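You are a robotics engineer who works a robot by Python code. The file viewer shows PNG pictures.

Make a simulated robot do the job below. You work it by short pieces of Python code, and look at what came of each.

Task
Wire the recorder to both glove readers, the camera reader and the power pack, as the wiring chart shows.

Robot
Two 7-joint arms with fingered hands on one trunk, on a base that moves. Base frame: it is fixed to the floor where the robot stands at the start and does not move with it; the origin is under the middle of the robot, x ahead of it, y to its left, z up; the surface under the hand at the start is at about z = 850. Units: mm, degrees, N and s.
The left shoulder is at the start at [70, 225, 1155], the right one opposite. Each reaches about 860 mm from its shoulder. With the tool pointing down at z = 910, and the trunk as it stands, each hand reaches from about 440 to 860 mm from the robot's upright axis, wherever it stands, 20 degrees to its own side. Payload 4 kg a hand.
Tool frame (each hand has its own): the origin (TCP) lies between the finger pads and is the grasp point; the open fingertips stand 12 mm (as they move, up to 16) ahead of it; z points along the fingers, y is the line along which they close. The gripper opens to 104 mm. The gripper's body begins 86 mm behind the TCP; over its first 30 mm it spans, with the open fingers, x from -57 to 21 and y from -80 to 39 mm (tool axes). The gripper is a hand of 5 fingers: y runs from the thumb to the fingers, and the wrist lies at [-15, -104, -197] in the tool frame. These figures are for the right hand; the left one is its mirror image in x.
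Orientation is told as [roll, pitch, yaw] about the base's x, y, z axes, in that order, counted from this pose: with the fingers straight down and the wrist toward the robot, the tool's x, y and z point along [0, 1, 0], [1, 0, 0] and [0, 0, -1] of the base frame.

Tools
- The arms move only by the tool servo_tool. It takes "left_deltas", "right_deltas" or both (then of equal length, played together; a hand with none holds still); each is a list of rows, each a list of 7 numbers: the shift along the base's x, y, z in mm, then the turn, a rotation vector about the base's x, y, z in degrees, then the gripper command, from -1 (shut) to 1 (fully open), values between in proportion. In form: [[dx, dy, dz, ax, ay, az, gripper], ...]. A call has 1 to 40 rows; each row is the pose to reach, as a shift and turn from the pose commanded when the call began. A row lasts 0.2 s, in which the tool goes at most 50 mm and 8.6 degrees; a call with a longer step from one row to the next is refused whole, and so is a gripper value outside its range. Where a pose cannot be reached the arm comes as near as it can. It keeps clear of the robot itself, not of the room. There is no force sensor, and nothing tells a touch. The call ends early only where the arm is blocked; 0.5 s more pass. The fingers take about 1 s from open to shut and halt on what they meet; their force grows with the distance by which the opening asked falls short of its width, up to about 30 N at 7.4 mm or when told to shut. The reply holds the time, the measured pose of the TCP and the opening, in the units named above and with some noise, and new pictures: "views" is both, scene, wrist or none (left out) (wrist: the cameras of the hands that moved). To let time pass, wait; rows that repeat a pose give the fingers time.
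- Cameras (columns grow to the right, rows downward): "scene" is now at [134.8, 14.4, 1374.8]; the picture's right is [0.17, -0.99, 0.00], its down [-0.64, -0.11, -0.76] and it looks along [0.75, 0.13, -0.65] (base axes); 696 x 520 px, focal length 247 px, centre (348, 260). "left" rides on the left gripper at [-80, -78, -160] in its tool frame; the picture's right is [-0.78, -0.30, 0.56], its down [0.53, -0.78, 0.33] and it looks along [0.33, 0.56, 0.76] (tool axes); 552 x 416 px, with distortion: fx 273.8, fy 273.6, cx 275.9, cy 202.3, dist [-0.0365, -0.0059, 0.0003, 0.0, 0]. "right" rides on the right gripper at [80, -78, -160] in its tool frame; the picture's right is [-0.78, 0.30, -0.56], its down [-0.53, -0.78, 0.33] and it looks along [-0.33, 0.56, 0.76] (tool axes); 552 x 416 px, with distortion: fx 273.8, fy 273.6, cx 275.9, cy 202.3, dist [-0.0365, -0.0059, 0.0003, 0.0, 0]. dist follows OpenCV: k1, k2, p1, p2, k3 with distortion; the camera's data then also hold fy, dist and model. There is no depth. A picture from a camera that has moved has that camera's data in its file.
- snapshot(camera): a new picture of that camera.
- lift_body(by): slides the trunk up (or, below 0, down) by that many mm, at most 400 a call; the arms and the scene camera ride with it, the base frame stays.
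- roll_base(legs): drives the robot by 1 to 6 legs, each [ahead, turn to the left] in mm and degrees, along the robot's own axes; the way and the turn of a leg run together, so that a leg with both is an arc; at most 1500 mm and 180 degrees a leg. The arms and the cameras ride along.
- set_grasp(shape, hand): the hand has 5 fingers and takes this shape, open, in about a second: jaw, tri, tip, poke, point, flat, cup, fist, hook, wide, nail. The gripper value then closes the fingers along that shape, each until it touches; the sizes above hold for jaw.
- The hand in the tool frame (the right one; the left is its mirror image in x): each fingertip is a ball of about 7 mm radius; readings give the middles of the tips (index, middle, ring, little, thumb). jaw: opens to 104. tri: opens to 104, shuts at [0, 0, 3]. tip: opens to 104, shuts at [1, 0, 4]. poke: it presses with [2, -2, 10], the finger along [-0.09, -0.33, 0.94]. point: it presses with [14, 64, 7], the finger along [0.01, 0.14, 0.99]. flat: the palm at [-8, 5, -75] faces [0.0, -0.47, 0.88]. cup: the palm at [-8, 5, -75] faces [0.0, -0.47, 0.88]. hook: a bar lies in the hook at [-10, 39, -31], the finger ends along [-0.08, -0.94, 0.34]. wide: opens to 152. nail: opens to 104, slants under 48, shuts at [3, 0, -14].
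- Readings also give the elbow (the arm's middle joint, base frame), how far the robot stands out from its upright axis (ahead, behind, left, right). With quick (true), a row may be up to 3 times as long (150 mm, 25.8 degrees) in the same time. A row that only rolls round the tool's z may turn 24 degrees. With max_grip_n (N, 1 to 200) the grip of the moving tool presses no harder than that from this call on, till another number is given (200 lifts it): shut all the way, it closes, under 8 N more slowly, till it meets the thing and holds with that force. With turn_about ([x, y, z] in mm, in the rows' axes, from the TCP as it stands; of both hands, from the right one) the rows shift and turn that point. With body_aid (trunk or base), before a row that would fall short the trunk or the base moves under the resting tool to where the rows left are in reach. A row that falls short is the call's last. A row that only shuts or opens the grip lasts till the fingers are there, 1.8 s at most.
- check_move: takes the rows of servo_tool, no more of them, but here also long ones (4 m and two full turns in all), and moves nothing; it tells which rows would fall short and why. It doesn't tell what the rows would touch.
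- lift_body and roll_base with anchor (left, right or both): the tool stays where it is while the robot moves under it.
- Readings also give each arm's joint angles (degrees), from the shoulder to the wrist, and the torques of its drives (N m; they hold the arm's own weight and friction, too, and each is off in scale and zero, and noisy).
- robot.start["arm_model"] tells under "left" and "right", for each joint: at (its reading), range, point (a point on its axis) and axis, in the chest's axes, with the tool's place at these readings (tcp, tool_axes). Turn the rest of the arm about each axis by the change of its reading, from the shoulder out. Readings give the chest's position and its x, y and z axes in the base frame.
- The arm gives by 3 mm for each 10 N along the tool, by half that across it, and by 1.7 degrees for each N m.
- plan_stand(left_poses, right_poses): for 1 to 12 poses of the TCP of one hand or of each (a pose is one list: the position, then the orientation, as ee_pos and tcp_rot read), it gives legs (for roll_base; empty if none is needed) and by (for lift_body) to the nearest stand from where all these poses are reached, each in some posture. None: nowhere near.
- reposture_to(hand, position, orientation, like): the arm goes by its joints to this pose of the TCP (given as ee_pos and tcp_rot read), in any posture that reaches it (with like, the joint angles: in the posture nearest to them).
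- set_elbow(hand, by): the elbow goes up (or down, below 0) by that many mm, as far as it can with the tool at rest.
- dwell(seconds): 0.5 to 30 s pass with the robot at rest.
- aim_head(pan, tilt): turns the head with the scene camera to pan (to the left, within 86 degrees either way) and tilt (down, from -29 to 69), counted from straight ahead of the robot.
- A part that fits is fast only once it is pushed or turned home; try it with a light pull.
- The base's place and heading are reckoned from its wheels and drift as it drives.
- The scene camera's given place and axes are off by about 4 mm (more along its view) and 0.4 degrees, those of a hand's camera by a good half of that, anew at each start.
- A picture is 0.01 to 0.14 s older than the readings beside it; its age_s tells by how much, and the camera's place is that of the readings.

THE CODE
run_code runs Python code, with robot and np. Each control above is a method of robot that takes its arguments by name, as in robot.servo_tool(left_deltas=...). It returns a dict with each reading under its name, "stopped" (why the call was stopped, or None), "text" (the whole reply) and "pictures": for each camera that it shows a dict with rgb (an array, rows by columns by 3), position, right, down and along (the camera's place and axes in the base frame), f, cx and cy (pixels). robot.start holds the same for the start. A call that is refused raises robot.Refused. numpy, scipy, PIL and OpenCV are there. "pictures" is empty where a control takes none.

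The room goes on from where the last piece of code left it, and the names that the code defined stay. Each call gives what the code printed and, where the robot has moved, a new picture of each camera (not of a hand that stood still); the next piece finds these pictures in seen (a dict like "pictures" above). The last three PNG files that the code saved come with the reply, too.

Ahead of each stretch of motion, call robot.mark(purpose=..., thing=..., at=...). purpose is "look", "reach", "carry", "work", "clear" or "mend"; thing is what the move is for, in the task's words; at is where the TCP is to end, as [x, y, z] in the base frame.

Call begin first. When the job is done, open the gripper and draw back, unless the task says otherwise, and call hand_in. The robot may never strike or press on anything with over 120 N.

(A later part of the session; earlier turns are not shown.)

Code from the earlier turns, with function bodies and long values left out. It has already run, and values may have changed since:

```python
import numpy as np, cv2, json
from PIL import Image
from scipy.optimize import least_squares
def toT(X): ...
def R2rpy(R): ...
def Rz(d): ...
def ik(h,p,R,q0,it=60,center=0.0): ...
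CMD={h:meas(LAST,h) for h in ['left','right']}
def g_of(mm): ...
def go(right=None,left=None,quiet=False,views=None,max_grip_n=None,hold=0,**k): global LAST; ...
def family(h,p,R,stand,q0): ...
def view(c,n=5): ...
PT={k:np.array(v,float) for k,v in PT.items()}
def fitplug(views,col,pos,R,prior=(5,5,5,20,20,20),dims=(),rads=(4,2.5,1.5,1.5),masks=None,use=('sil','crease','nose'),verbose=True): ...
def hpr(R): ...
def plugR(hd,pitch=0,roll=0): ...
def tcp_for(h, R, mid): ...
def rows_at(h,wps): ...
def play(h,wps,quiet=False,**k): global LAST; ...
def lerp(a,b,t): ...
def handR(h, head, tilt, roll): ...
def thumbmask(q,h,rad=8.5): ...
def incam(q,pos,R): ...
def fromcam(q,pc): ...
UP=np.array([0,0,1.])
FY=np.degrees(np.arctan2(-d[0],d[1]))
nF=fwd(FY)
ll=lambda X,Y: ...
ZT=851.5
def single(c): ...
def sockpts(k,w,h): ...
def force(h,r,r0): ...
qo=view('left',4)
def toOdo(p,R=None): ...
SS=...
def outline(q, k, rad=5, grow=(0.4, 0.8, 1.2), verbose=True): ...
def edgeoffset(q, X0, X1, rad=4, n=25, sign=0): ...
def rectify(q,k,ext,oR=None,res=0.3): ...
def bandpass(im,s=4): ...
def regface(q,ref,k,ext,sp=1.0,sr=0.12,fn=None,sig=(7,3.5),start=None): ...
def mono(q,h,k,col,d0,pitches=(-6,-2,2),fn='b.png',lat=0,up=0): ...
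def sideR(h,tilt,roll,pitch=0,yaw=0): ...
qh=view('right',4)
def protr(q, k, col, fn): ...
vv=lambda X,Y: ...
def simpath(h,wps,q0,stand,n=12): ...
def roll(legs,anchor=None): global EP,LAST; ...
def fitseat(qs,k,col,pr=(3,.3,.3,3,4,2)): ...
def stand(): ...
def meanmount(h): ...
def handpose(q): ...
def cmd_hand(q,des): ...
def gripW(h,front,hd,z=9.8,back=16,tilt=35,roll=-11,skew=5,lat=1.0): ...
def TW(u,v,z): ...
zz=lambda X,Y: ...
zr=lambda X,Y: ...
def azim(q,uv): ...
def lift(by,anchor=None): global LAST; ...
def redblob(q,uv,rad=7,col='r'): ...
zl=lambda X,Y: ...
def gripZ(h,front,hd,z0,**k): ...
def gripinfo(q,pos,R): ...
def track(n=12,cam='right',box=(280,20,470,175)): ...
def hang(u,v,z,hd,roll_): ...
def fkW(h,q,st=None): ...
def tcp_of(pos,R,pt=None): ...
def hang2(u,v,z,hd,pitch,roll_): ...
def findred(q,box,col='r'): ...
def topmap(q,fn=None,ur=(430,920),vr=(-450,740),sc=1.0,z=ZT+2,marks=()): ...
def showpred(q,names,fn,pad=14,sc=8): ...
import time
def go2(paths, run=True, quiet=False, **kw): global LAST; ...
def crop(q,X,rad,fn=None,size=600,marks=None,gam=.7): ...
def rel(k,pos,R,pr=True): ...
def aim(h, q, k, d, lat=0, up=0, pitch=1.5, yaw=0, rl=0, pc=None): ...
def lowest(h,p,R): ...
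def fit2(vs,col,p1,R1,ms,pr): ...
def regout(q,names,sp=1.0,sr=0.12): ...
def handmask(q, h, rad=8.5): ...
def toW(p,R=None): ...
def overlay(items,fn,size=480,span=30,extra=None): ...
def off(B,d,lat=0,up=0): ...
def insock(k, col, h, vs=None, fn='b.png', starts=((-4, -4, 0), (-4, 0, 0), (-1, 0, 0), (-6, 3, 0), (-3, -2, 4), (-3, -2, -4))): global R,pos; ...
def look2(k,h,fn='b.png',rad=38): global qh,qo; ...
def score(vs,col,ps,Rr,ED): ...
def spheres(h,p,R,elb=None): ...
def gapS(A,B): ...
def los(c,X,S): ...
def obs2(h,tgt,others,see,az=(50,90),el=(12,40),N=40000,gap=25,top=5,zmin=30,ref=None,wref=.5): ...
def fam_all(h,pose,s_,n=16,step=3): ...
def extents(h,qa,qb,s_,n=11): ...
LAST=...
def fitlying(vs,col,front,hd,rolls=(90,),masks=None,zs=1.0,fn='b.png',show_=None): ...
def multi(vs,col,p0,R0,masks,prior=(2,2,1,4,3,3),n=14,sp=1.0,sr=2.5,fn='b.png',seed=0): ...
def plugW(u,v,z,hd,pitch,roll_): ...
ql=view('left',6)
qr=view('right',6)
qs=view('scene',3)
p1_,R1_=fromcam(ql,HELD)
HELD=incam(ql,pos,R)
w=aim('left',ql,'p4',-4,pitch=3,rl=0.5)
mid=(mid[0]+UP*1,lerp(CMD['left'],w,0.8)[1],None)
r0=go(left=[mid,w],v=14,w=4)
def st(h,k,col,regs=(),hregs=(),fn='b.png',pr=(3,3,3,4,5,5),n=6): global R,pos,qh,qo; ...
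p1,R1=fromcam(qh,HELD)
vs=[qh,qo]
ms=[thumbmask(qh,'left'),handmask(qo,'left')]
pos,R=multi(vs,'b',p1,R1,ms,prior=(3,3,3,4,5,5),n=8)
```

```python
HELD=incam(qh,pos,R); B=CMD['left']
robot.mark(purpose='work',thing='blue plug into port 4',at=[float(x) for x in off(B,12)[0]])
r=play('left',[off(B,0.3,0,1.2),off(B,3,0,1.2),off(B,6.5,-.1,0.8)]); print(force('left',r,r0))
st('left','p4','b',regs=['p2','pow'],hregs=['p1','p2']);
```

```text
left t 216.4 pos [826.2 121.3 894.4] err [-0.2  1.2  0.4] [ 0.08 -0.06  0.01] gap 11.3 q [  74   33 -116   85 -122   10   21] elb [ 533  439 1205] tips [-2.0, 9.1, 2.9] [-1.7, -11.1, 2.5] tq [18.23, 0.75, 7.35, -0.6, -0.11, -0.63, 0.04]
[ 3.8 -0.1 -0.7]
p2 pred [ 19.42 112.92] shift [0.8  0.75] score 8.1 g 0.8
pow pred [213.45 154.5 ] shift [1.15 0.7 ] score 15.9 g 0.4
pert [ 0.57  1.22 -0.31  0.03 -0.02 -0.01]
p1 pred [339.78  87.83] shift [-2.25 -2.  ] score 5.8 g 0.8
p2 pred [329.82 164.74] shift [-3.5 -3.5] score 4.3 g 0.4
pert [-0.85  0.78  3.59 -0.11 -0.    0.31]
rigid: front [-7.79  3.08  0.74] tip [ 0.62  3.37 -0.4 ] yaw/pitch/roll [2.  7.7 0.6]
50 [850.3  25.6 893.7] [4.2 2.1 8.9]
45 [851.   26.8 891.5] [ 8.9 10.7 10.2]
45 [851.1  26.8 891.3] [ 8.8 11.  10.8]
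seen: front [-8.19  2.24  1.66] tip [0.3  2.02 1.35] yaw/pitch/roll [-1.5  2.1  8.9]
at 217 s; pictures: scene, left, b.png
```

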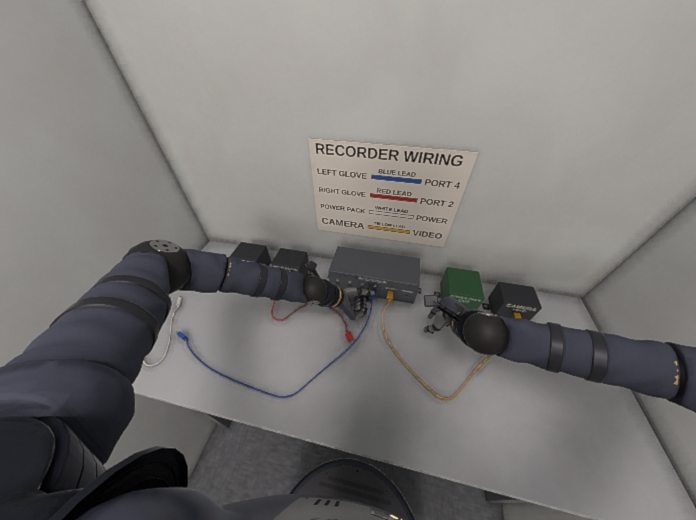

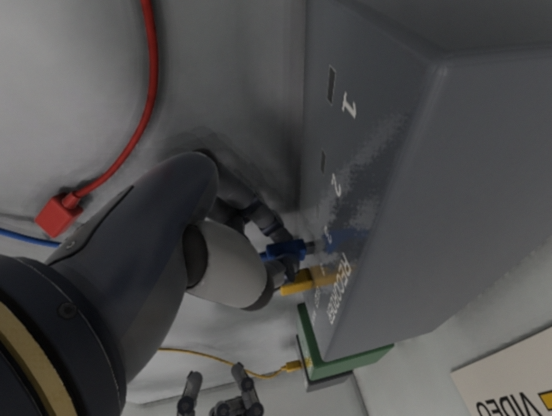

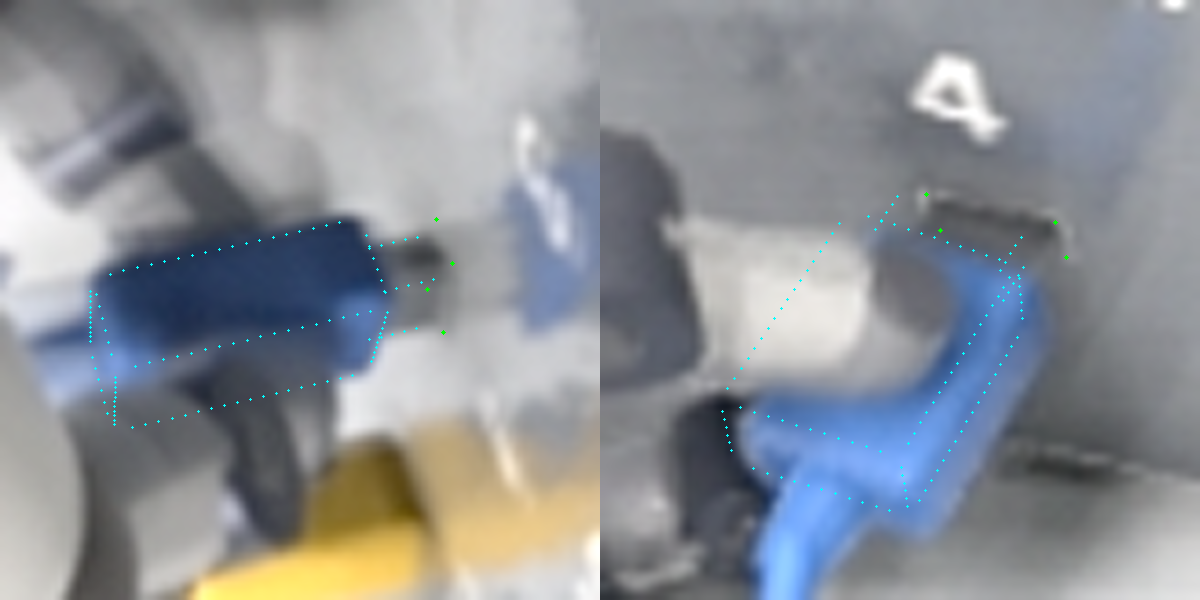

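```python
look2('p4','left')
a=[single('left') for i in range(4)]
print([np.round(x['position'],1).tolist() for x in a]); print([abs(x['rgbf']-a[0]['rgbf']).mean().round(2) for x in a])
Image.fromarray(np.hstack([crop(x,PT['p4']-nF*12,40,size=350) for x in a])).save('a.png')
```

```text
[[790.2, 285.6, 991.3], [790.2, 285.6, 991.3], [790.2, 285.6, 991.3], [790.2, 285.6, 991.3]]
[np.float32(0.0), np.float32(6.82), np.float32(6.66), np.float32(1.62)]
at 217 s; pictures: b.png, a.png
```

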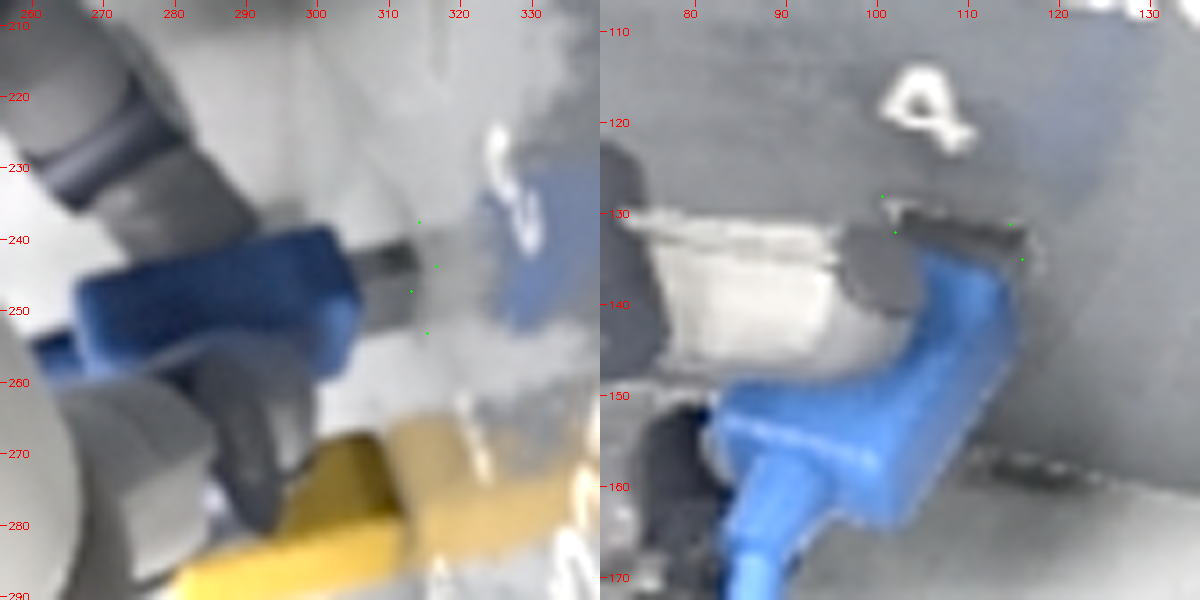

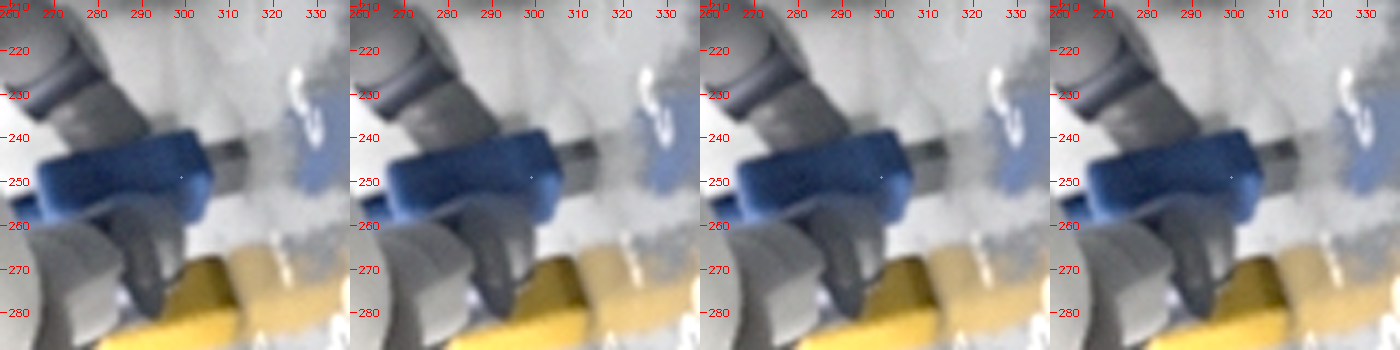

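```python
B0=CMD['left']
r=play('left',[off(B0,3,-.3,-0.4),off(B0,7,-0.9,0.2),off(B0,11,-1.5,1.2),off(B0,14,-2.0,2.0)]); print(force('left',r,r0))
time.sleep(.4); look2('p4','left')
```

```text
left t 218.2 pos [833.1 122.8 895.2] err [-7.5  3.3 -0.8] [-0.09  0.13  0.13] gap 9.1 q [  77   30 -122   83 -117    6   20] elb [ 546  427 1220] tips [-1.0, 10.2, 2.5] [0.9, -8.7, 0.9] tq [23.14, -0.98, 10.5, -3.62, -0.09, -1.65, 0.03]
[14.5 -5.5 -0.4]
at 218 s; pictures: scene, left, b.png
```

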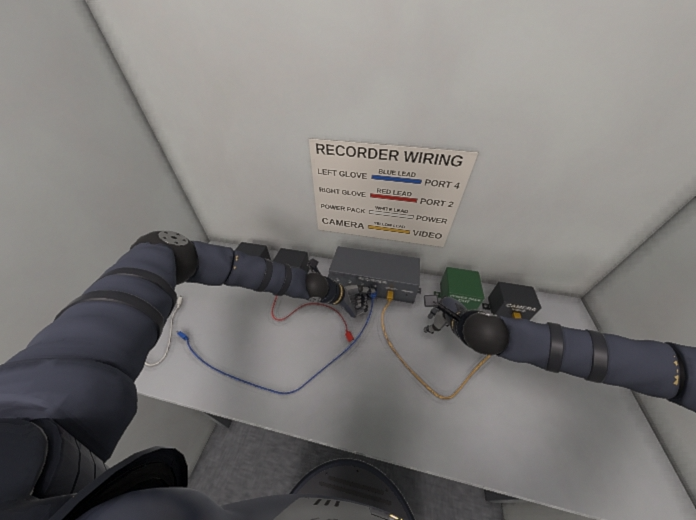

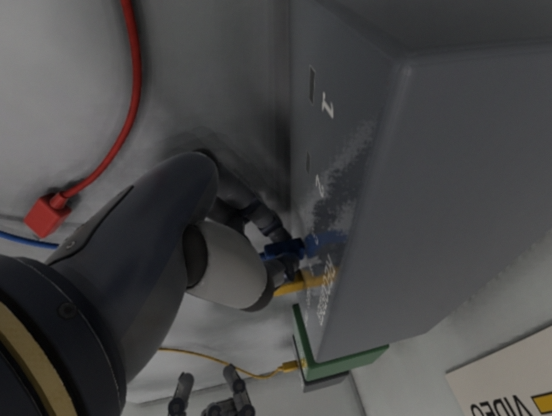

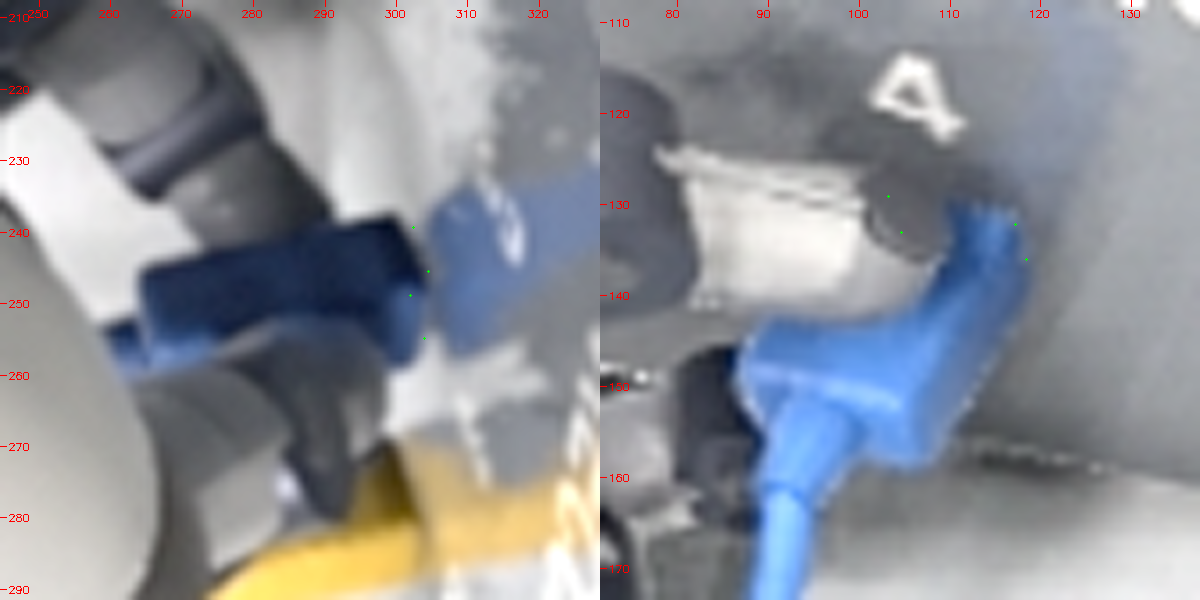

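```python
qh0,qo0=qh,qo
r=play('left',[off(B0,16,-2.0,2.0),off(B0,18,-2.0,2.2)]); print(force('left',r,r0))
time.sleep(.4); look2('p4','left',fn='c.png')
def zg(q,box,s,gam=.6):
    im=q['rgbf'][box[1]:box[3],box[0]:box[2]]; im=np.clip(255*(im/np.percentile(im,99))**gam,0,255).astype(np.uint8); return cv2.resize(im,None,fx=s,fy=s,interpolation=cv2.INTER_CUBIC)
Image.fromarray(np.hstack([zg(qh0,(280,225,325,295),12),zg(qh,(280,225,325,295),12)])).save('a.png')
```

```text
left t 219.3 pos [837.9 121.  893.3] err [-6.6  1.1 -2.9] [ 0.06  0.26 -0.07] gap 9.8 q [  78   29 -124   82 -115    5   20] elb [ 549  423 1224] tips [-1.0, 10.2, 2.5] [2.4, -8.5, 0.6] tq [24.67, -0.96, 11.07, -4.94, -0.06, -1.77, 0.17]
[18.7 -6.5 -1.1]
at 219 s; pictures: scene, c.png, a.png
```

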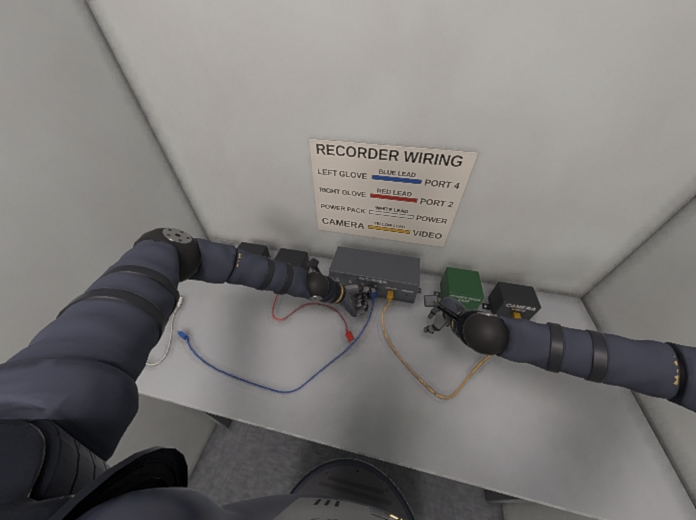

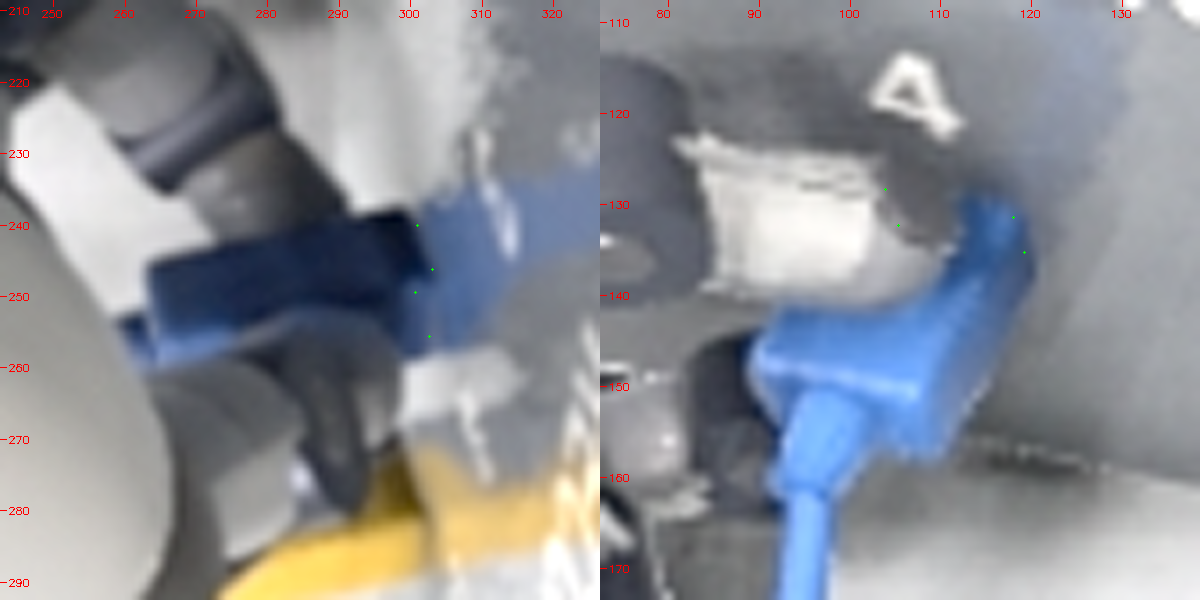

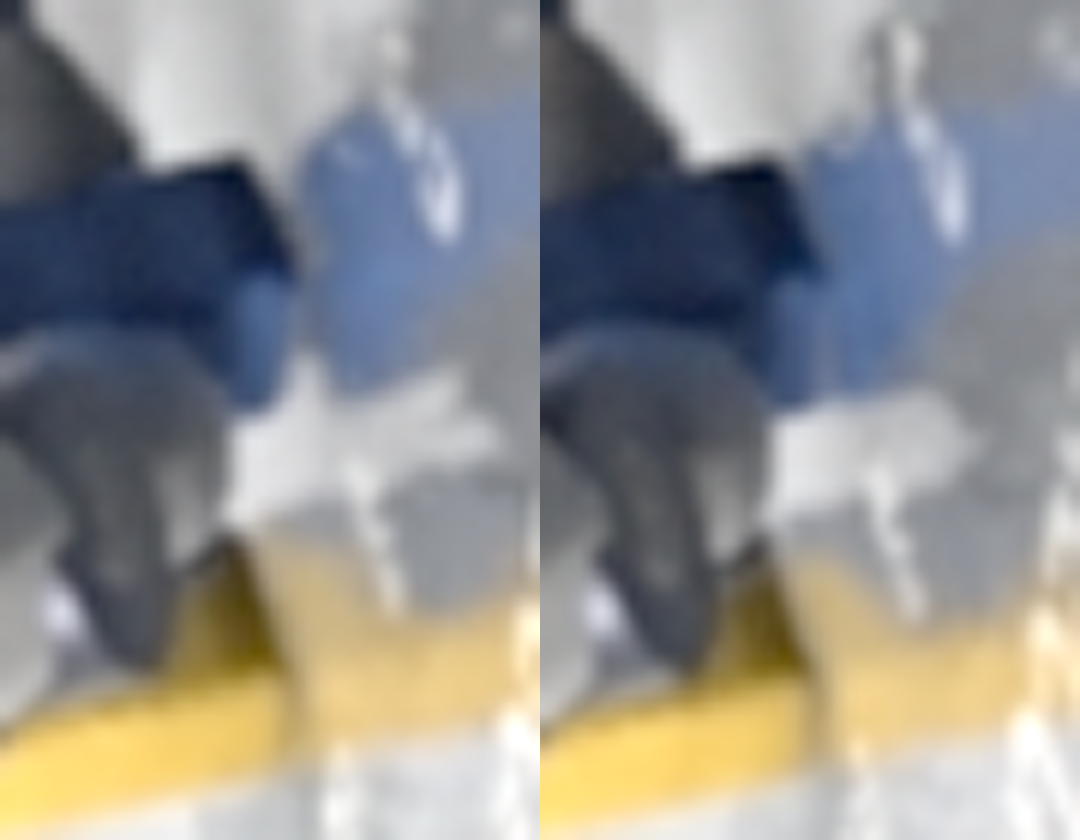

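```python
robot.mark(purpose='work',thing='light pull on the blue plug',at=[float(x) for x in off(B0,2)[0]])
qh0=qh
r=play('left',[off(B0,12,-1.3,0.8),off(B0,6,-.5,-.7),off(B0,2,0,-1.2)]); print(force('left',r,r0))
time.sleep(.4); look2('p4','left',fn='c.png')
Image.fromarray(np.hstack([zg(qh0,(280,225,325,295),12),zg(qh,(280,225,325,295),12)])).save('a.png')
```

```text
left t 220.1 pos [834.  120.5 893.3] err [5.6 0.2 0.5] [-0.07 -0.2   0.31] gap 9.9 q [  74   32 -116   84 -120    9   20] elb [ 537  435 1207] tips [-1.0, 10.2, 2.5] [0.0, -8.9, 0.9] tq [13.62, -1.98, 5.17, 4.26, -0.12, -0.71, -0.26]
[-7.  -1.6 -0.8]
at 220 s; pictures: scene, right, c.png, a.png
```

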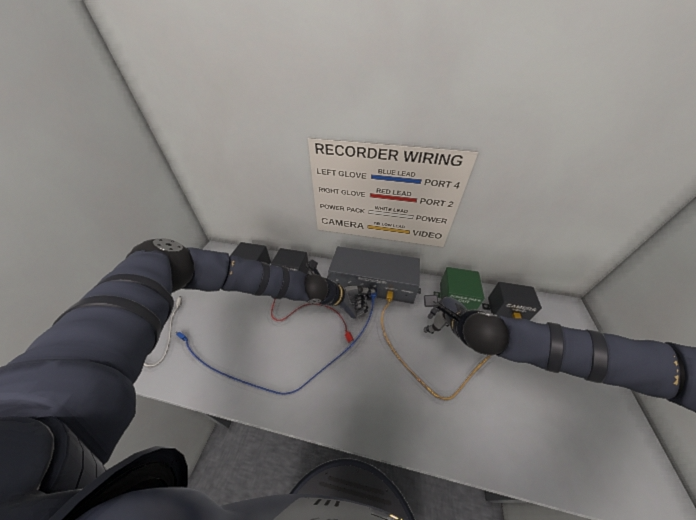

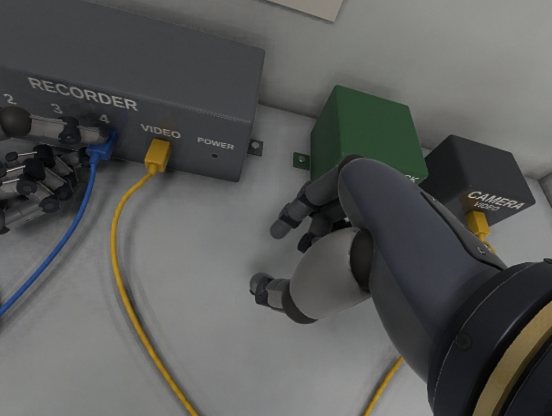

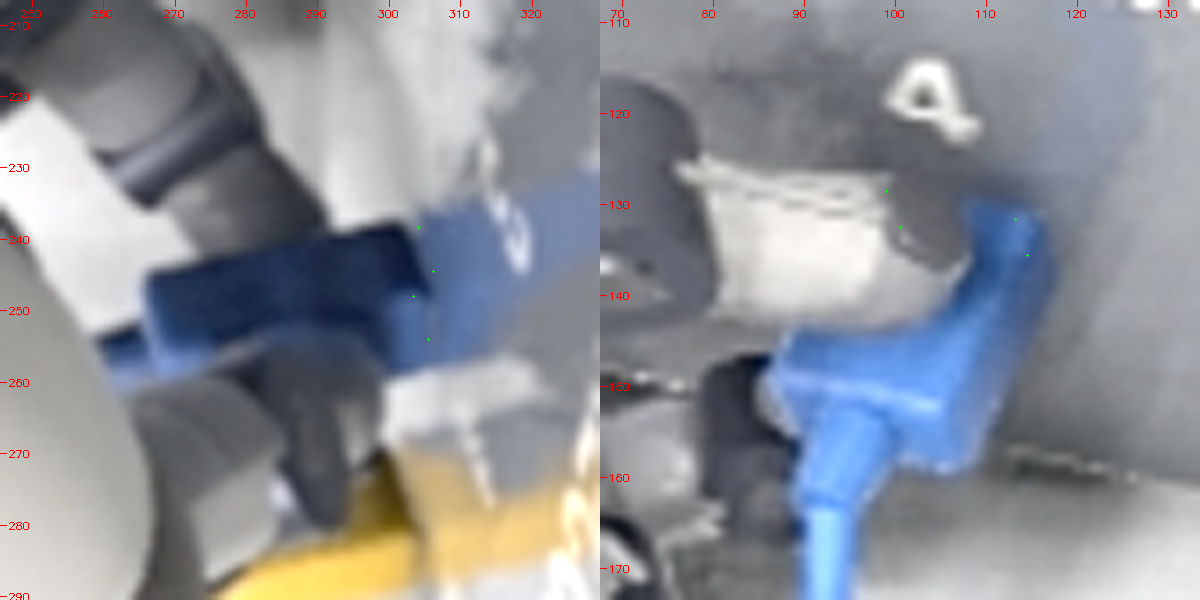

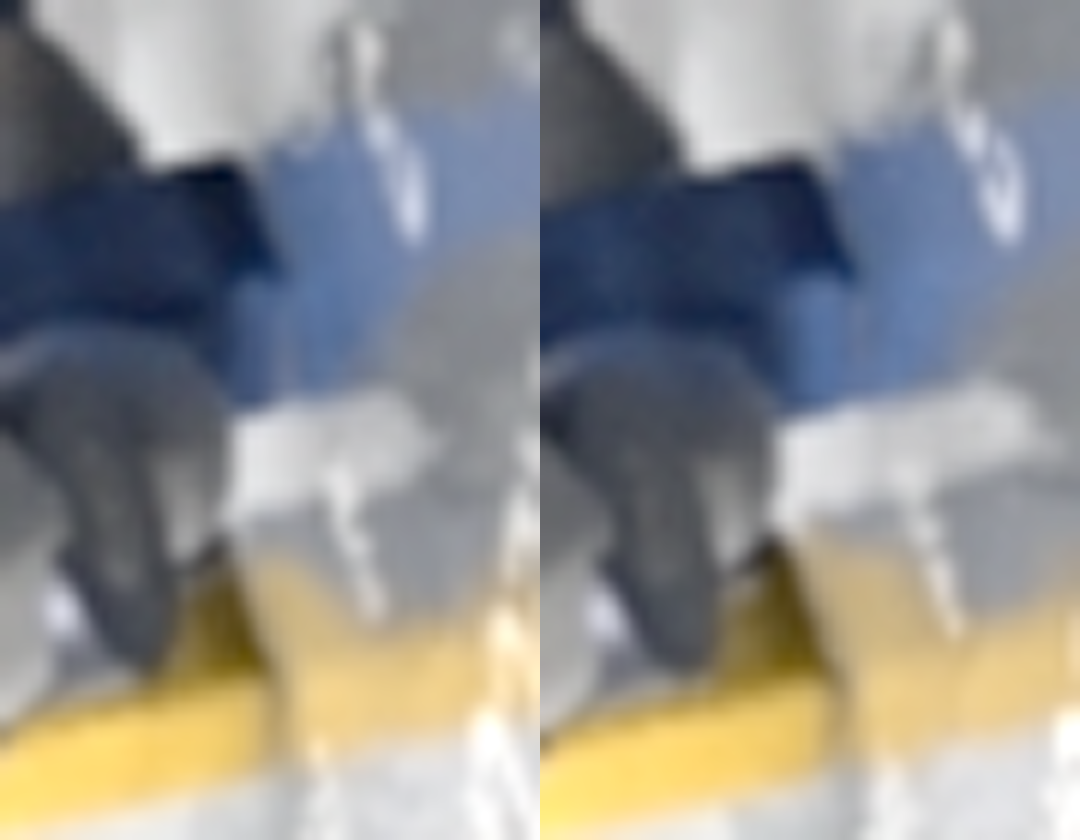

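```python
qs=view('scene',6)
regout(qh,['p1','p2'])
res=[]
for rl in (0,15,30,45,60,75,90):
  for hd_ in (-150,-138):
    z=ZT+5*abs(np.cos(np.radians(rl)))+8.25*abs(np.sin(np.radians(rl)))
    ps,Rr,ED=fitplug([qh],'r',TW(688,66,z),plugR(hd_,0,rl),prior=(5,5,.7,6,2,6),verbose=False,rads=(5,3,2,1.5,1.5)); res.append((score([qh],'r',ps,Rr,ED),ps,Rr,ED)); print(rl,round(res[-1][0]),toT(ps).round(1),hpr(Rr).round(1))
_,posA,RA,ED=max(res,key=lambda x:x[0])
overlay([(qh,'r',posA,RA,ED[0]),(qs,'r',posA,RA)],'b.png',size=600,span=36)
topmap(qs,'a.png');
```

```text
p1 pred [316.6   81.38] shift [-1.75  2.75] score 14.9 g 0.4
p2 pred [311.05 160.29] shift [-1.25  2.1 ] score 6.0 g 0.4
pert [ 0.7   0.83 -0.4   0.04 -0.01 -0.02]
0 43 [698.6  71.9 868. ] [-138.3   -0.3   14.1]
0 27 [690.9  63.2 856.5] [-128.9   32.     0.7]
15 43 [698.8  72.  868. ] [-138.1    0.    14.5]
15 66 [689.9  63.8 859.9] [-138.6   -0.    28.2]
30 63 [687.6  61.7 857.8] [-138.5   -0.7   36.5]
30 65 [689.9  63.8 860. ] [-138.6   -0.1   28.2]
45 66 [687.6  61.6 857.7] [-138.3    0.3   37. ]
45 63 [687.7  61.7 857.8] [-138.4   -0.3   36.7]
60 62 [687.7  61.7 857.9] [-138.5   -0.6   36.7]
60 37 [685.8  62.7 861. ] [-137.7   -0.6   73.3]
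75 65 [687.5  61.5 857.6] [-138.4   -0.1   36.6]
75 36 [685.5  62.4 860.8] [-137.8   -1.7   73. ]
90 23 [684.4  63.7 859.8] [-149.9    6.9   80.4]
90 25 [690.9  69.8 859.8] [-142.7  -17.3   99.8]
at 220 s; pictures: b.png, a.png
```

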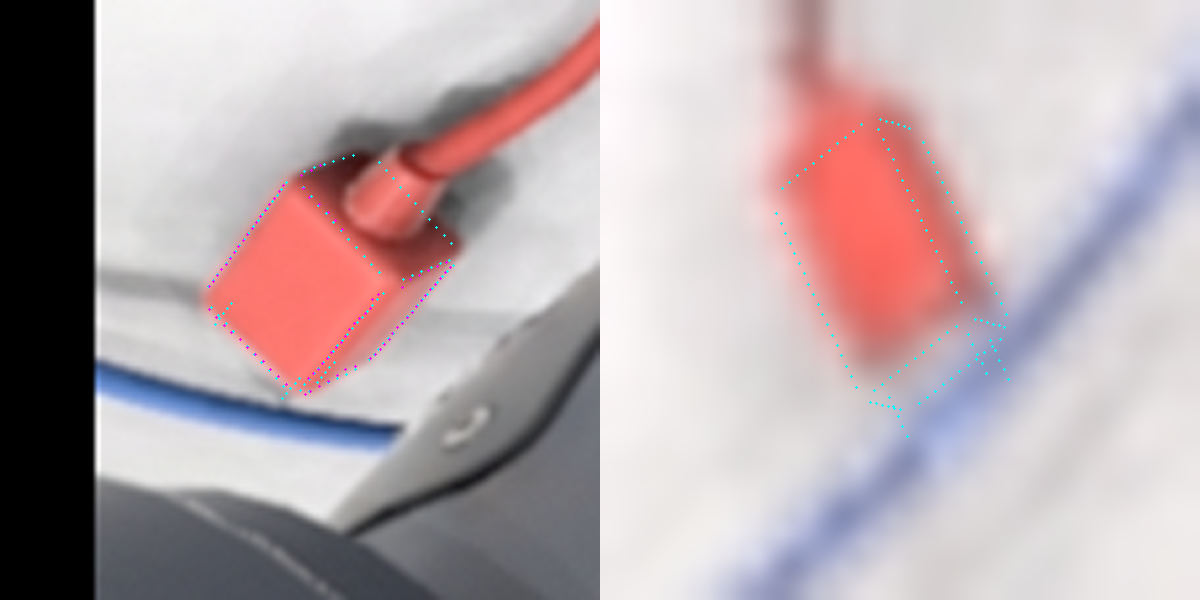

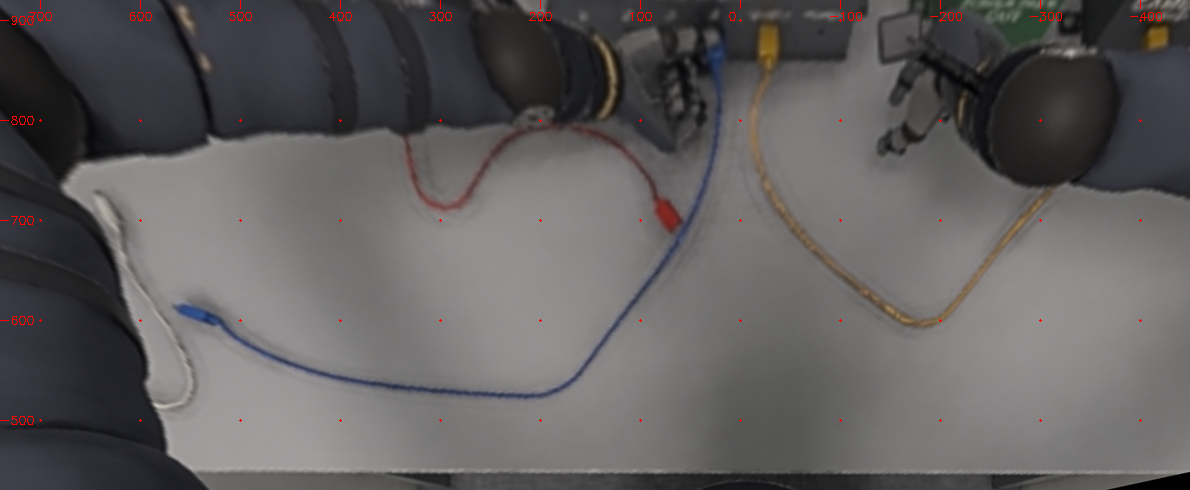

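```python
posA=TW(688.6,64.6,859.6); hdA=-138.4; st0=stand()
for tilt in (35,22):
    pg,Rg=gripW('left',posA,hdA,z=9.3,back=15,tilt=tilt,roll=-10,skew=0,lat=0)
    print('PICK tilt',tilt); fam_all('left',toOdo(pg,Rg),st0,n=24)
    Ri=handR('left',FY,tilt,-3); pi_=tcp_for('left',Ri,PT['p2']-nF*15+UP*1)
    print('INSERT'); fam_all('left',toOdo(pi_,Ri),st0,n=24)
```

```text
PICK tilt 35
  family
      [ 17.   0.   7.  79.  56. -97. -46.] [420. 220. 986.] 75
      [ 18.  17. -15.  79.  77. -80. -38.] [ 421.  309. 1001.] 93
      [  27.  -22.   40.   79.   21. -113.  -66.] [ 459.  108. 1023.] 38
      [ 33.  37. -53.  79. 107. -56. -39.] [ 462.  401. 1072.] 104
      [ 55.  42. -91.  79. 140. -39. -54.] [ 514.  425. 1149.] 106
      [  68.   40. -112.   79.  164.  -34.  -69.] [ 544.  417. 1191.] 107
  family
      [  17.    4.    2.   79. -119.   93.  137.] [418. 241. 986.] 80
      [  20.  -12.   24.   79. -142.  107.  125.] [435. 156. 998.] 57
      [  28.  -23.   43.   79. -163.  113.  112.] [ 464.  101. 1029.] 34
      [ 36.  38. -59.  79. -68.  52. 139.] [ 470.  409. 1084.] 105
      [ 59.  42. -96.  79. -35.  38. 123.] [ 522.  424. 1160.] 106
      [  77.   37. -127.   79.    5.   34.   97.] [ 566.  402. 1220.] 106
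      [  86.   28. -147.   79.   36.   38.   77.] [ 597.  364. 1258.] 105
      [  86.   28. -147.   79.   36.   38.   77.] [ 597.  364. 1258.] 105
  family
      [  80.   34. -134.   79. -164.  -34.  -91.] [ 578.  391. 1234.] 106
      [  86.   28. -147.   79. -144.  -38. -103.] [ 597.  365. 1257.] 105
INSERT
  family
      [  58.   12.  -89.   76. -164.  105.  -13.] [ 580.  267. 1120.] 107
      [  80.    5. -124.   76. -131.   91.    7.] [ 627.  233. 1226.] 107
      [  92.   -7. -147.   76. -109.   76.   17.] [ 632.  170. 1288.] 107
  family
      [ 24.  -8. -31.  76. -46. -94. 126.] [ 452.  160. 1005.] 107
      [ 29.  -1. -42.  76. -34. -99. 133.] [ 477.  195. 1014.] 107
      [  48.   11.  -75.   76.    2. -106.  157.] [ 553.  260. 1082.] 107
      [  63.   12.  -97.   76.   24. -103.  172.] [ 594.  266. 1143.] 107
  family
      [ 21. -14. -22.  76. 125.  88. -59.] [ 435.  127. 1005.] 107
      [ 30.  -0. -44.  76. 148. 100. -46.] [ 481.  201. 1016.] 107
      [ 38.   6. -59.  76. 164. 105. -35.] [ 516.  237. 1042.] 107
  family
      [  80.    5. -125.   76.   50.  -91. -172.] [ 628.  231. 1229.] 107
      [  92.   -7. -147.   76.   71.  -76. -163.] [ 632.  168. 1289.] 107
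      [  92.   -7. -147.   76.   71.  -76. -163.] [ 632.  168. 1289.] 107
PICK tilt 22
  family
      [ 11.   4.   0.  91.  53. -88. -45.] [387. 237. 976.] 83
      [  14.  -15.   20.   91.   33. -102.  -59.] [403. 138. 989.] 55
      [ 20.  31. -33.  91.  79. -60. -32.] [ 415.  376. 1029.] 105
      [ 43.  45. -73.  91. 102. -35. -32.] [ 475.  437. 1119.] 107
      [  67.   45. -107.   91.  135.  -20.  -51.] [ 526.  438. 1192.] 107
      [  76.   42. -121.   91.  163.  -16.  -72.] [ 548.  426. 1223.] 107
  family
      [  11.   -1.    4.   91. -131.   91.  133.] [388. 215. 976.] 78
      [  13.   19.  -17.   91. -113.   74.  144.] [394. 317. 994.] 98
      [  17.   28.  -28.   91. -105.   64.  147.] [ 408.  361. 1017.] 103
      [ 39.  44. -67.  91. -81.  38. 149.] [ 466.  433. 1107.] 107
      [  64.   46. -103.   91.  -50.   21.  133.] [ 520.  440. 1184.] 107
      [  78.   41. -124.   91.   -8.   15.  101.] [ 554.  422. 1230.] 107
      [  87.   34. -140.   91.   36.   18.   65.] [ 581.  395. 1265.] 107
      [  90.   31. -147.   91.   50.   21.   55.] [ 592.  378. 1280.] 107
INSERT
  family
      [  55.    9.  -76.   70. -164.  108.  -30.] [ 575.  248. 1109.] 107
      [  73.    8. -107.   70. -133.   98.  -13.] [ 618.  246. 1194.] 107
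      [  92.   -5. -143.   70.  -99.   76.   -2.] [ 633.  178. 1290.] 107
      [  94.   -7. -147.   70.  -95.   73.   -2.] [ 631.  165. 1299.] 107
  family
      [  30.  -12.  -26.   70.  -42. -100.  116.] [ 482.  142. 1026.] 107
      [  34.   -5.  -37.   70.  -29. -105.  123.] [ 502.  176. 1033.] 107
      [  51.    7.  -70.   70.    9. -109.  146.] [ 565.  242. 1093.] 107
      [  72.    8. -105.   70.   45.  -99.  166.] [ 616.  247. 1189.] 107
      [  80.    5. -120.   70.   59.  -91.  172.] [ 628.  230. 1231.] 107
  family
      [ 28. -16. -19.  70. 130.  96. -68.] [ 470.  118. 1026.] 107
      [ 36.  -3. -41.  70. 155. 106. -55.] [ 509.  186. 1037.] 107
      [ 39.   0. -48.  70. 164. 108. -49.] [ 524.  205. 1048.] 107
at 220 s; pictures: none, as the robot has not moved
```

```python
def jpath(h,qs_,n=4,st_=None):
    out=[]
    for qa,qb in zip(qs_[:-1],qs_[1:]):
        for t in np.linspace(0,1,n+1)[1:]:
            P_,Q_,pts=fkW(h,np.array(qa)+(np.array(qb)-np.array(qa))*t,st_); out.append((P_,Q_,None))
    return out
def solve(h,pose,q0,st_=None):
    s_=st_ or stand(); Bm=Rz(s_[2]); o=np.array([s_[0],s_[1],s_[3]]); q,e=ik(h,Bm.T@(pose[0]-o),Bm.T@pose[1],q0,it=200); print('   ik',q.round(),round(e,1)); return q
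TILT=33
pg,Rg=gripW('left',posA,hdA,z=9.3,back=15,tilt=TILT,roll=-10,skew=0,lat=0); GA=toOdo(pg,Rg); HA=(GA[0]+UP*70,GA[1])
pB,RB=off(B0,6.5,-.3,-.6)[:2]
w_a=(pB-RB[:,2]*22+UP*4,RB,None); w_b=(pB-RB[:,2]*45+UP*30-nF*10,RB,None)
qa=solve('left',w_b,LAST['left_joint angles']); qh_=solve('left',HA,[88,34,-141,88,-155,-34,-95]); qg=solve('left',GA,qh_)
Ri=handR('left',FY,TILT,-3); LK=toOdo(tcp_for('left',Ri,PT['p2']-nF*(15+60)+UP*12),Ri); ql_=solve('left',LK,[85,10,-130,90,-130,90,7])
W1=jpath('left',[qa,qh_],6); W2=jpath('left',[qh_,ql_],8)
for w in W1+[None]+W2:
    if w is None: print(); continue
    S=spheres('left',w[0],w[1]); Rp=w[1]@Rg.T@plugR(hdA,0,0); print(toT(w[0]).round(),np.round(R2rpy(w[1])),'plug hpr',hpr(Rp).round(),'zmin',(S[:,2]-S[:,3]).min().round(),'umax',max(toT(s[:3])[0]+s[3] for s in S).round())
```

```text
ik [  76.   43. -114.   97. -124.   14.   20.] 0.0
   ik [  96.   35. -143.   91. -156.  -31.  -93.] 0.0
   ik [  83.   32. -139.   81. -155.  -33.  -98.] 0.1
   ik [  83.    7. -126.   90. -126.   97.   16.] 0.0
[797.  51. 944.] [-73.  70.  40.] plug hpr [-12. -13. -84.] zmin 904.0 umax 821.0
[780.  39. 952.] [-75.  51.  19.] plug hpr [-36. -25. -68.] zmin 907.0 umax 818.0
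[758.  36. 954.] [-68.  32.   5.] plug hpr [-65. -30. -47.] zmin 912.0 umax 815.0
[736.  42. 949.] [-59.  14. -10.] plug hpr [-93. -25. -26.] zmin 920.0 umax 808.0
[716.  58. 942.] [-47.   0. -28.] plug hpr [-118.  -14.  -10.] zmin 929.0 umax 798.0
[702.  82. 934.] [-33. -10. -48.] plug hpr [-138.    0.    0.] zmin 921.0 umax 790.0

[735.  64. 912.] [-34.  -0. -31.] plug hpr [-121.   -1.  -10.] zmin 901.0 umax 811.0
[763.  54. 894.] [-32.   7. -13.] plug hpr [-103.    1.  -17.] zmin 880.0 umax 831.0
[787.  50. 879.] [-29.  12.   7.] plug hpr [-84.   4. -22.] zmin 864.0 umax 843.0
[803.  54. 869.] [-26.  14.  27.] plug hpr [-65.   7. -24.] zmin 853.0 umax 851.0
[811.  64. 865.] [-24.  12.  46.] plug hpr [-46.   9. -23.] zmin 850.0 umax 847.0
[809.  79. 869.] [-23.   8.  64.] plug hpr [-27.   9. -19.] zmin 855.0 umax 833.0
[799.  95. 882.] [-27.   3.  81.] plug hpr [ -9.   6. -13.] zmin 870.0 umax 814.0
[781. 110. 907.] [-33.  -3.  96.] plug hpr [ 6. -0. -7.] zmin 897.0 umax 791.0
at 220 s; pictures: none, as the robot has not moved
```

```python
def jpath2(h,qa,qb,Ps,ts):
    out=[]
    for P_,t in zip(Ps,ts):
        q=np.array(qa)+(np.array(qb)-np.array(qa))*t
        def f(x): qq=q.copy(); qq[[0,1,3]]=x; return fkW(h,qq)[0]-P_
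        q[[0,1,3]]=least_squares(f,q[[0,1,3]]).x; p_,Q_,_=fkW(h,q); out.append((p_,Q_,None)); print('     ',q.round(),toT(p_).round(),np.round(R2rpy(Q_)))
    return out
ts=np.linspace(0,1,9)[1:]
W2=jpath2('left',qh_,ql_,[HA[0]+(LK[0]-HA[0])*t**1.3+UP*18*np.sin(np.pi*t) for t in ts],ts)
chain=[w_a,w_b]+W1+[GA+(None,),HA+(None,)]+W2+[toOdo(tcp_for('left',Ri,PT['p2']-nF*15),Ri)+(None,)]
rows,_,_=rows_at('left',chain); r_=robot.check_move(left_deltas=[[float(x) for x in w] for w in rows]); print(len(rows),r_['text']); print({k:v for k,v in r_.items() if k not in('pictures','text')})
```

```text
[  97.   40. -141.   99. -152.  -15.  -79.] [707.  83. 939.] [-38.  -1. -28.]
      [  98.   42. -139.  105. -149.    1.  -65.] [715.  86. 942.] [-40.   9. -10.]
      [  98.   42. -137.  110. -145.   17.  -52.] [724.  89. 943.] [-37.  16.   8.]
      [  99.   39. -135.  113. -141.   33.  -38.] [734.  93. 941.] [-32.  20.  26.]
      [  98.   33. -132.  113. -137.   49.  -25.] [745.  97. 936.] [-27.  19.  44.]
      [  96.   26. -130.  110. -134.   65.  -11.] [756. 101. 928.] [-24.  14.  61.]
      [  91.   17. -128.  104. -130.   81.    2.] [768. 105. 918.] [-25.   6.  77.]
      [  83.    7. -126.   90. -126.   97.   16.] [781. 110. 907.] [-33.  -3.  96.]
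19 every row is in reach
left fingertips at the last pose, as now bent (base frame): [[826.0, 207.0, 893.0], [787.0, 189.0, 939.0], [769.0, 185.0, 936.0], [756.0, 182.0, 934.0], [826.0, 188.0, 894.0]]
{'stopped': None, 'every row is in reach': '', 'left fingertips at the last pose, as now bent (base frame)': [[826.0, 207.0, 893.0], [787.0, 189.0, 939.0], [769.0, 185.0, 936.0], [756.0, 182.0, 934.0], [826.0, 188.0, 894.0]]}
at 220 s; pictures: scene
```

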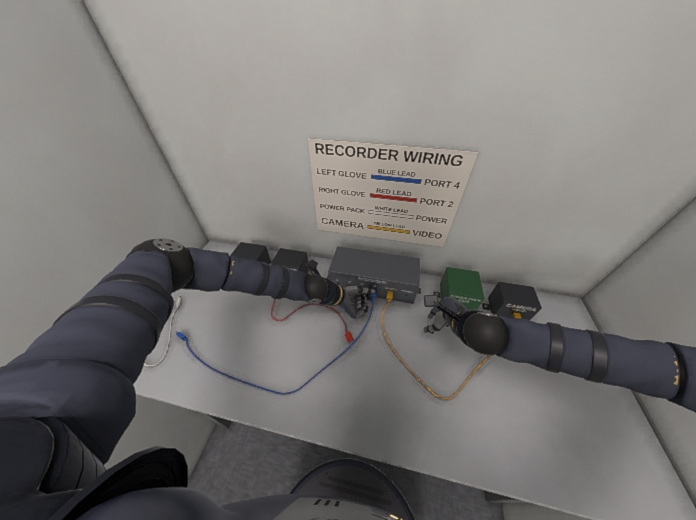

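```python
INS=(tcp_for('left',Ri,PT['p2']-nF*18),Ri)
others=[spheres('left',*INS,elb=TW(627,233,1226)),spheres('left',*toW(*LK),elb=TW(600,250,1230))]+[spheres('left',*toW(*w[:2])) for w in W2[3:7]+W1[1:5]]
see=np.array([PT['p2']-nF*4,PT['p2']-nF*70+UP*10,PT['p1'],PT['p3']])
o_=obs2('right',PT['p2'],others,see,az=(45,88),el=(12,45),N=50000,gap=25,top=8,ref=CMD['right'][1],wref=.4)
for o in o_[:4]:
    f=family('right',*toOdo(o[1],o[2]),stand(),LAST['right_joint angles']); print([(q.round().astype(int).tolist(),toT(e).round().astype(int).tolist()) for q,e in f[::max(1,len(f)//3)]])
```

```text
[711. -38. 923.] [ 49.  78. -25.] [[79.0, 156.0], [128.0, 213.0], [64.0, 169.0], [88.0, 132.0]] [ 79.  27. 313.  36.]
[720. -28. 936.] [ -71.   50. -168.] [[73.0, 298.0], [154.0, 286.0], [76.0, 308.0], [56.0, 287.0]] [ 81.  16. 317.  28.]
[751. -55. 930.] [ 46.  73. -25.] [[109.0, 186.0], [149.0, 240.0], [91.0, 195.0], [125.0, 168.0]] [ 86.  30. 325.  45.]
[767. -65. 919.] [  2.  55. -86.] [[85.0, 323.0], [151.0, 358.0], [66.0, 347.0], [96.0, 292.0]] [ 86.  35. 319.  37.]
[745. -37. 927.] [ -74.   82. -164.] [[124.0, 222.0], [182.0, 252.0], [118.0, 233.0], [121.0, 205.0]] [ 83.  19. 326.  42.]
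[764. -25. 922.] [ -67.   54. -173.] [[154.0, 291.0], [220.0, 285.0], [155.0, 301.0], [143.0, 281.0]] [ 84.  16. 320.  34.]
[735. -29. 937.] [ -67.   55. -166.] [[100.0, 283.0], [174.0, 279.0], [101.0, 296.0], [87.0, 270.0]] [ 82.  18. 320.  28.]
[767. -70. 910.] [  4.  60. -85.] [[89.0, 316.0], [152.0, 352.0], [73.0, 337.0], [98.0, 290.0]] [ 86.  31. 326.  50.]
[([14, 3, -5, 93, -130, 99, -88], [409, -247, 980]), ([25, 29, -38, 93, -103, 71, -74], [448, -383, 1035]), ([75, 40, -114, 93, -51, 27, -87], [564, -431, 1220])]
[([21, -4, -1, 86, -129, 115, -36], [445, -212, 995]), ([39, 32, -54, 86, -82, 74, -25], [503, -393, 1079]), ([80, 35, -117, 86, -32, 44, -47], [586, -406, 1236])]
[([21, 3, -4, 86, -133, 100, -94], [447, -247, 995]), ([31, 28, -38, 86, -104, 75, -81], [477, -375, 1048]), ([79, 38, -115, 86, -47, 33, -94], [575, -422, 1234])]
[([23, -5, -7, 92, -164, 109, -71], [455, -200, 1001]), ([38, 25, -45, 92, -126, 89, -42], [508, -358, 1062]), ([73, 35, -98, 92, -97, 56, -29], [579, -406, 1213]), ([103, 19, -144, 92, -58, 25, -39], [622, -328, 1349])]
at 220 s; pictures: none, as the robot has not moved
```

```python
others+=[spheres('left',pg,Rg),spheres('left',*toW(*HA))]
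o_=obs2('right',PT['p2'],others,see,az=(58,75),el=(15,40),N=70000,gap=25,top=8,ref=CMD['right'][1],wref=.4)
for o in o_[:4]:
    f=family('right',*toOdo(o[1],o[2]),stand(),LAST['right_joint angles']); print([(q.round().astype(int).tolist(),toT(e).round().astype(int).tolist()) for q,e in f[::max(1,len(f)//3)]])
```

```text
[689. -38. 924.] [81. 79.  5.] [[79.0, 132.0], [127.0, 189.0], [70.0, 145.0], [83.0, 107.0]] [ 74.  23. 326.  46.]
[689.  -6. 922.] [ 52.  81. -41.] [[92.0, 178.0], [145.0, 222.0], [89.0, 196.0], [87.0, 150.0]] [ 66.  24. 324.  27.]
[693. -23. 933.] [ -74.   82. -164.] [[71.0, 191.0], [137.0, 225.0], [70.0, 206.0], [61.0, 168.0]] [ 73.  21. 326.  28.]
[671. -27. 929.] [ 65.  80. -16.] [[67.0, 133.0], [119.0, 187.0], [60.0, 150.0], [67.0, 104.0]] [ 68.  25. 332.  38.]
[686. -40. 944.] [ 33.  80. -43.] [[64.0, 138.0], [118.0, 193.0], [52.0, 155.0], [70.0, 112.0]] [ 74.  29. 331.  27.]
[726. -55. 909.] [ 33.  48. -65.] [[74.0, 296.0], [123.0, 345.0], [57.0, 323.0], [85.0, 262.0]] [ 63.  36. 332.  27.]
[698. -30. 924.] [ 35.  74. -56.] [[88.0, 202.0], [139.0, 246.0], [81.0, 221.0], [88.0, 176.0]] [ 68.  27. 337.  29.]
[704. -25. 935.] [-89.  73. 172.] [[96.0, 222.0], [162.0, 241.0], [101.0, 234.0], [81.0, 207.0]] [ 73.  16. 337.  28.]
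[([8, -4, 4, 96, -132, 101, -94], [376, -210, 973]), ([20, 33, -38, 96, -97, 64, -77], [422, -401, 1033]), ([70, 44, -112, 96, -43, 23, -98], [544, -448, 1203]), ([92, 29, -147, 96, 40, 22, -164], [604, -384, 1287])]
[([1, -4, -6, 107, -140, 88, -74], [333, -207, 967]), ([12, 26, -35, 107, -122, 62, -50], [390, -369, 1004]), ([60, 44, -100, 107, -114, 21, -19], [528, -445, 1165]), ([82, 36, -129, 107, -164, 6, 45], [583, -412, 1242])]
[([7, 0, -3, 100, -128, 98, -64], [372, -230, 971]), ([17, 28, -34, 100, -104, 69, -50], [415, -380, 1018]), ([70, 44, -109, 100, -56, 22, -62], [546, -446, 1202]), ([91, 31, -142, 100, 29, 16, -132], [600, -391, 1287])]
[([4, 4, -7, 105, -127, 92, -80], [351, -257, 968]), ([24, 40, -51, 105, -101, 53, -62], [432, -433, 1061]), ([81, 41, -127, 105, -39, 9, -91], [566, -435, 1243])]
at 220 s; pictures: none, as the robot has not moved
```

```python
OB2=toOdo(o_[6][1],o_[6][2]); WR=[OB2+(None,)]
simpath('right',WR,LAST['right_joint angles'],stand())
for t in np.linspace(0,1,6):
    w=lerp(CMD['right'],WR[0],t); S=spheres('right',*w[:2]); print(round(t,1),(S[:,2]-S[:,3]).min().round(),min(gapS(S,spheres('left',*x[:2])) for x in W1).round())
robot.mark(purpose='clear',thing='blue plug',at=[float(x) for x in w_b[0]])
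r=play('left',[(pB,RB,None),(pB,RB,g_of(24))]); print(force('left',r,r0))
WL=[w_a[:2]+(g_of(25),),w_b[:2]+(g_of(28),)]+[w[:2]+(g_of(32),) for w in W1]
P={'left':(WL,0,dict(v=18,w=7)),'right':(WR,3,dict(v=30,w=6))}
go2(P,run=False);
```

```text
q [  53.   46.  -87.  108. -114.   36.  -26.] err 0.0 elbow [ 508. -455. 1150.] v range -459.0 -455.0 cam 107
0.0 918.0 144.0
0.2 912.0 122.0
0.4 907.0 102.0
0.6 902.0 84.0
0.8 897.0 69.0
1.0 888.0 53.0
left t 221.8 pos [832.  119.9 892.9] err [-0.9 -0.6 -0.5] [-0.04 -0.08  0.02] gap 26.1 q [  75   31 -118   84 -119    8   20] elb [ 538  434 1210] tips [-0.1, 19.6, 3.1] [0.1, -19.0, 3.7] tq [17.55, 0.25, 6.4, 0.39, -0.04, -0.67, -0.05]
[ 0.7  0.2 -0.3]
31 rows {'left': 31, 'right': 17} every row is in reach
left fingertips at the last pose, as now bent (base frame): [[701.0, 138.0, 934.0], [707.0, 185.0, 969.0], [719.0, 198.0, 965.0], [730.0, 207.0, 965.0], [676.0, 167.0, 928.0]]
right fingertips at the last pose, as now bent (base frame): [[698.0, 49.0, 903.0], [684.0, 4.0, 936.0], [668.0, -3.0, 939.0], [655.0, -9.0, 940.0], [692.0, 57.0, 945.0]]
at 222 s; pictures: scene, left
```

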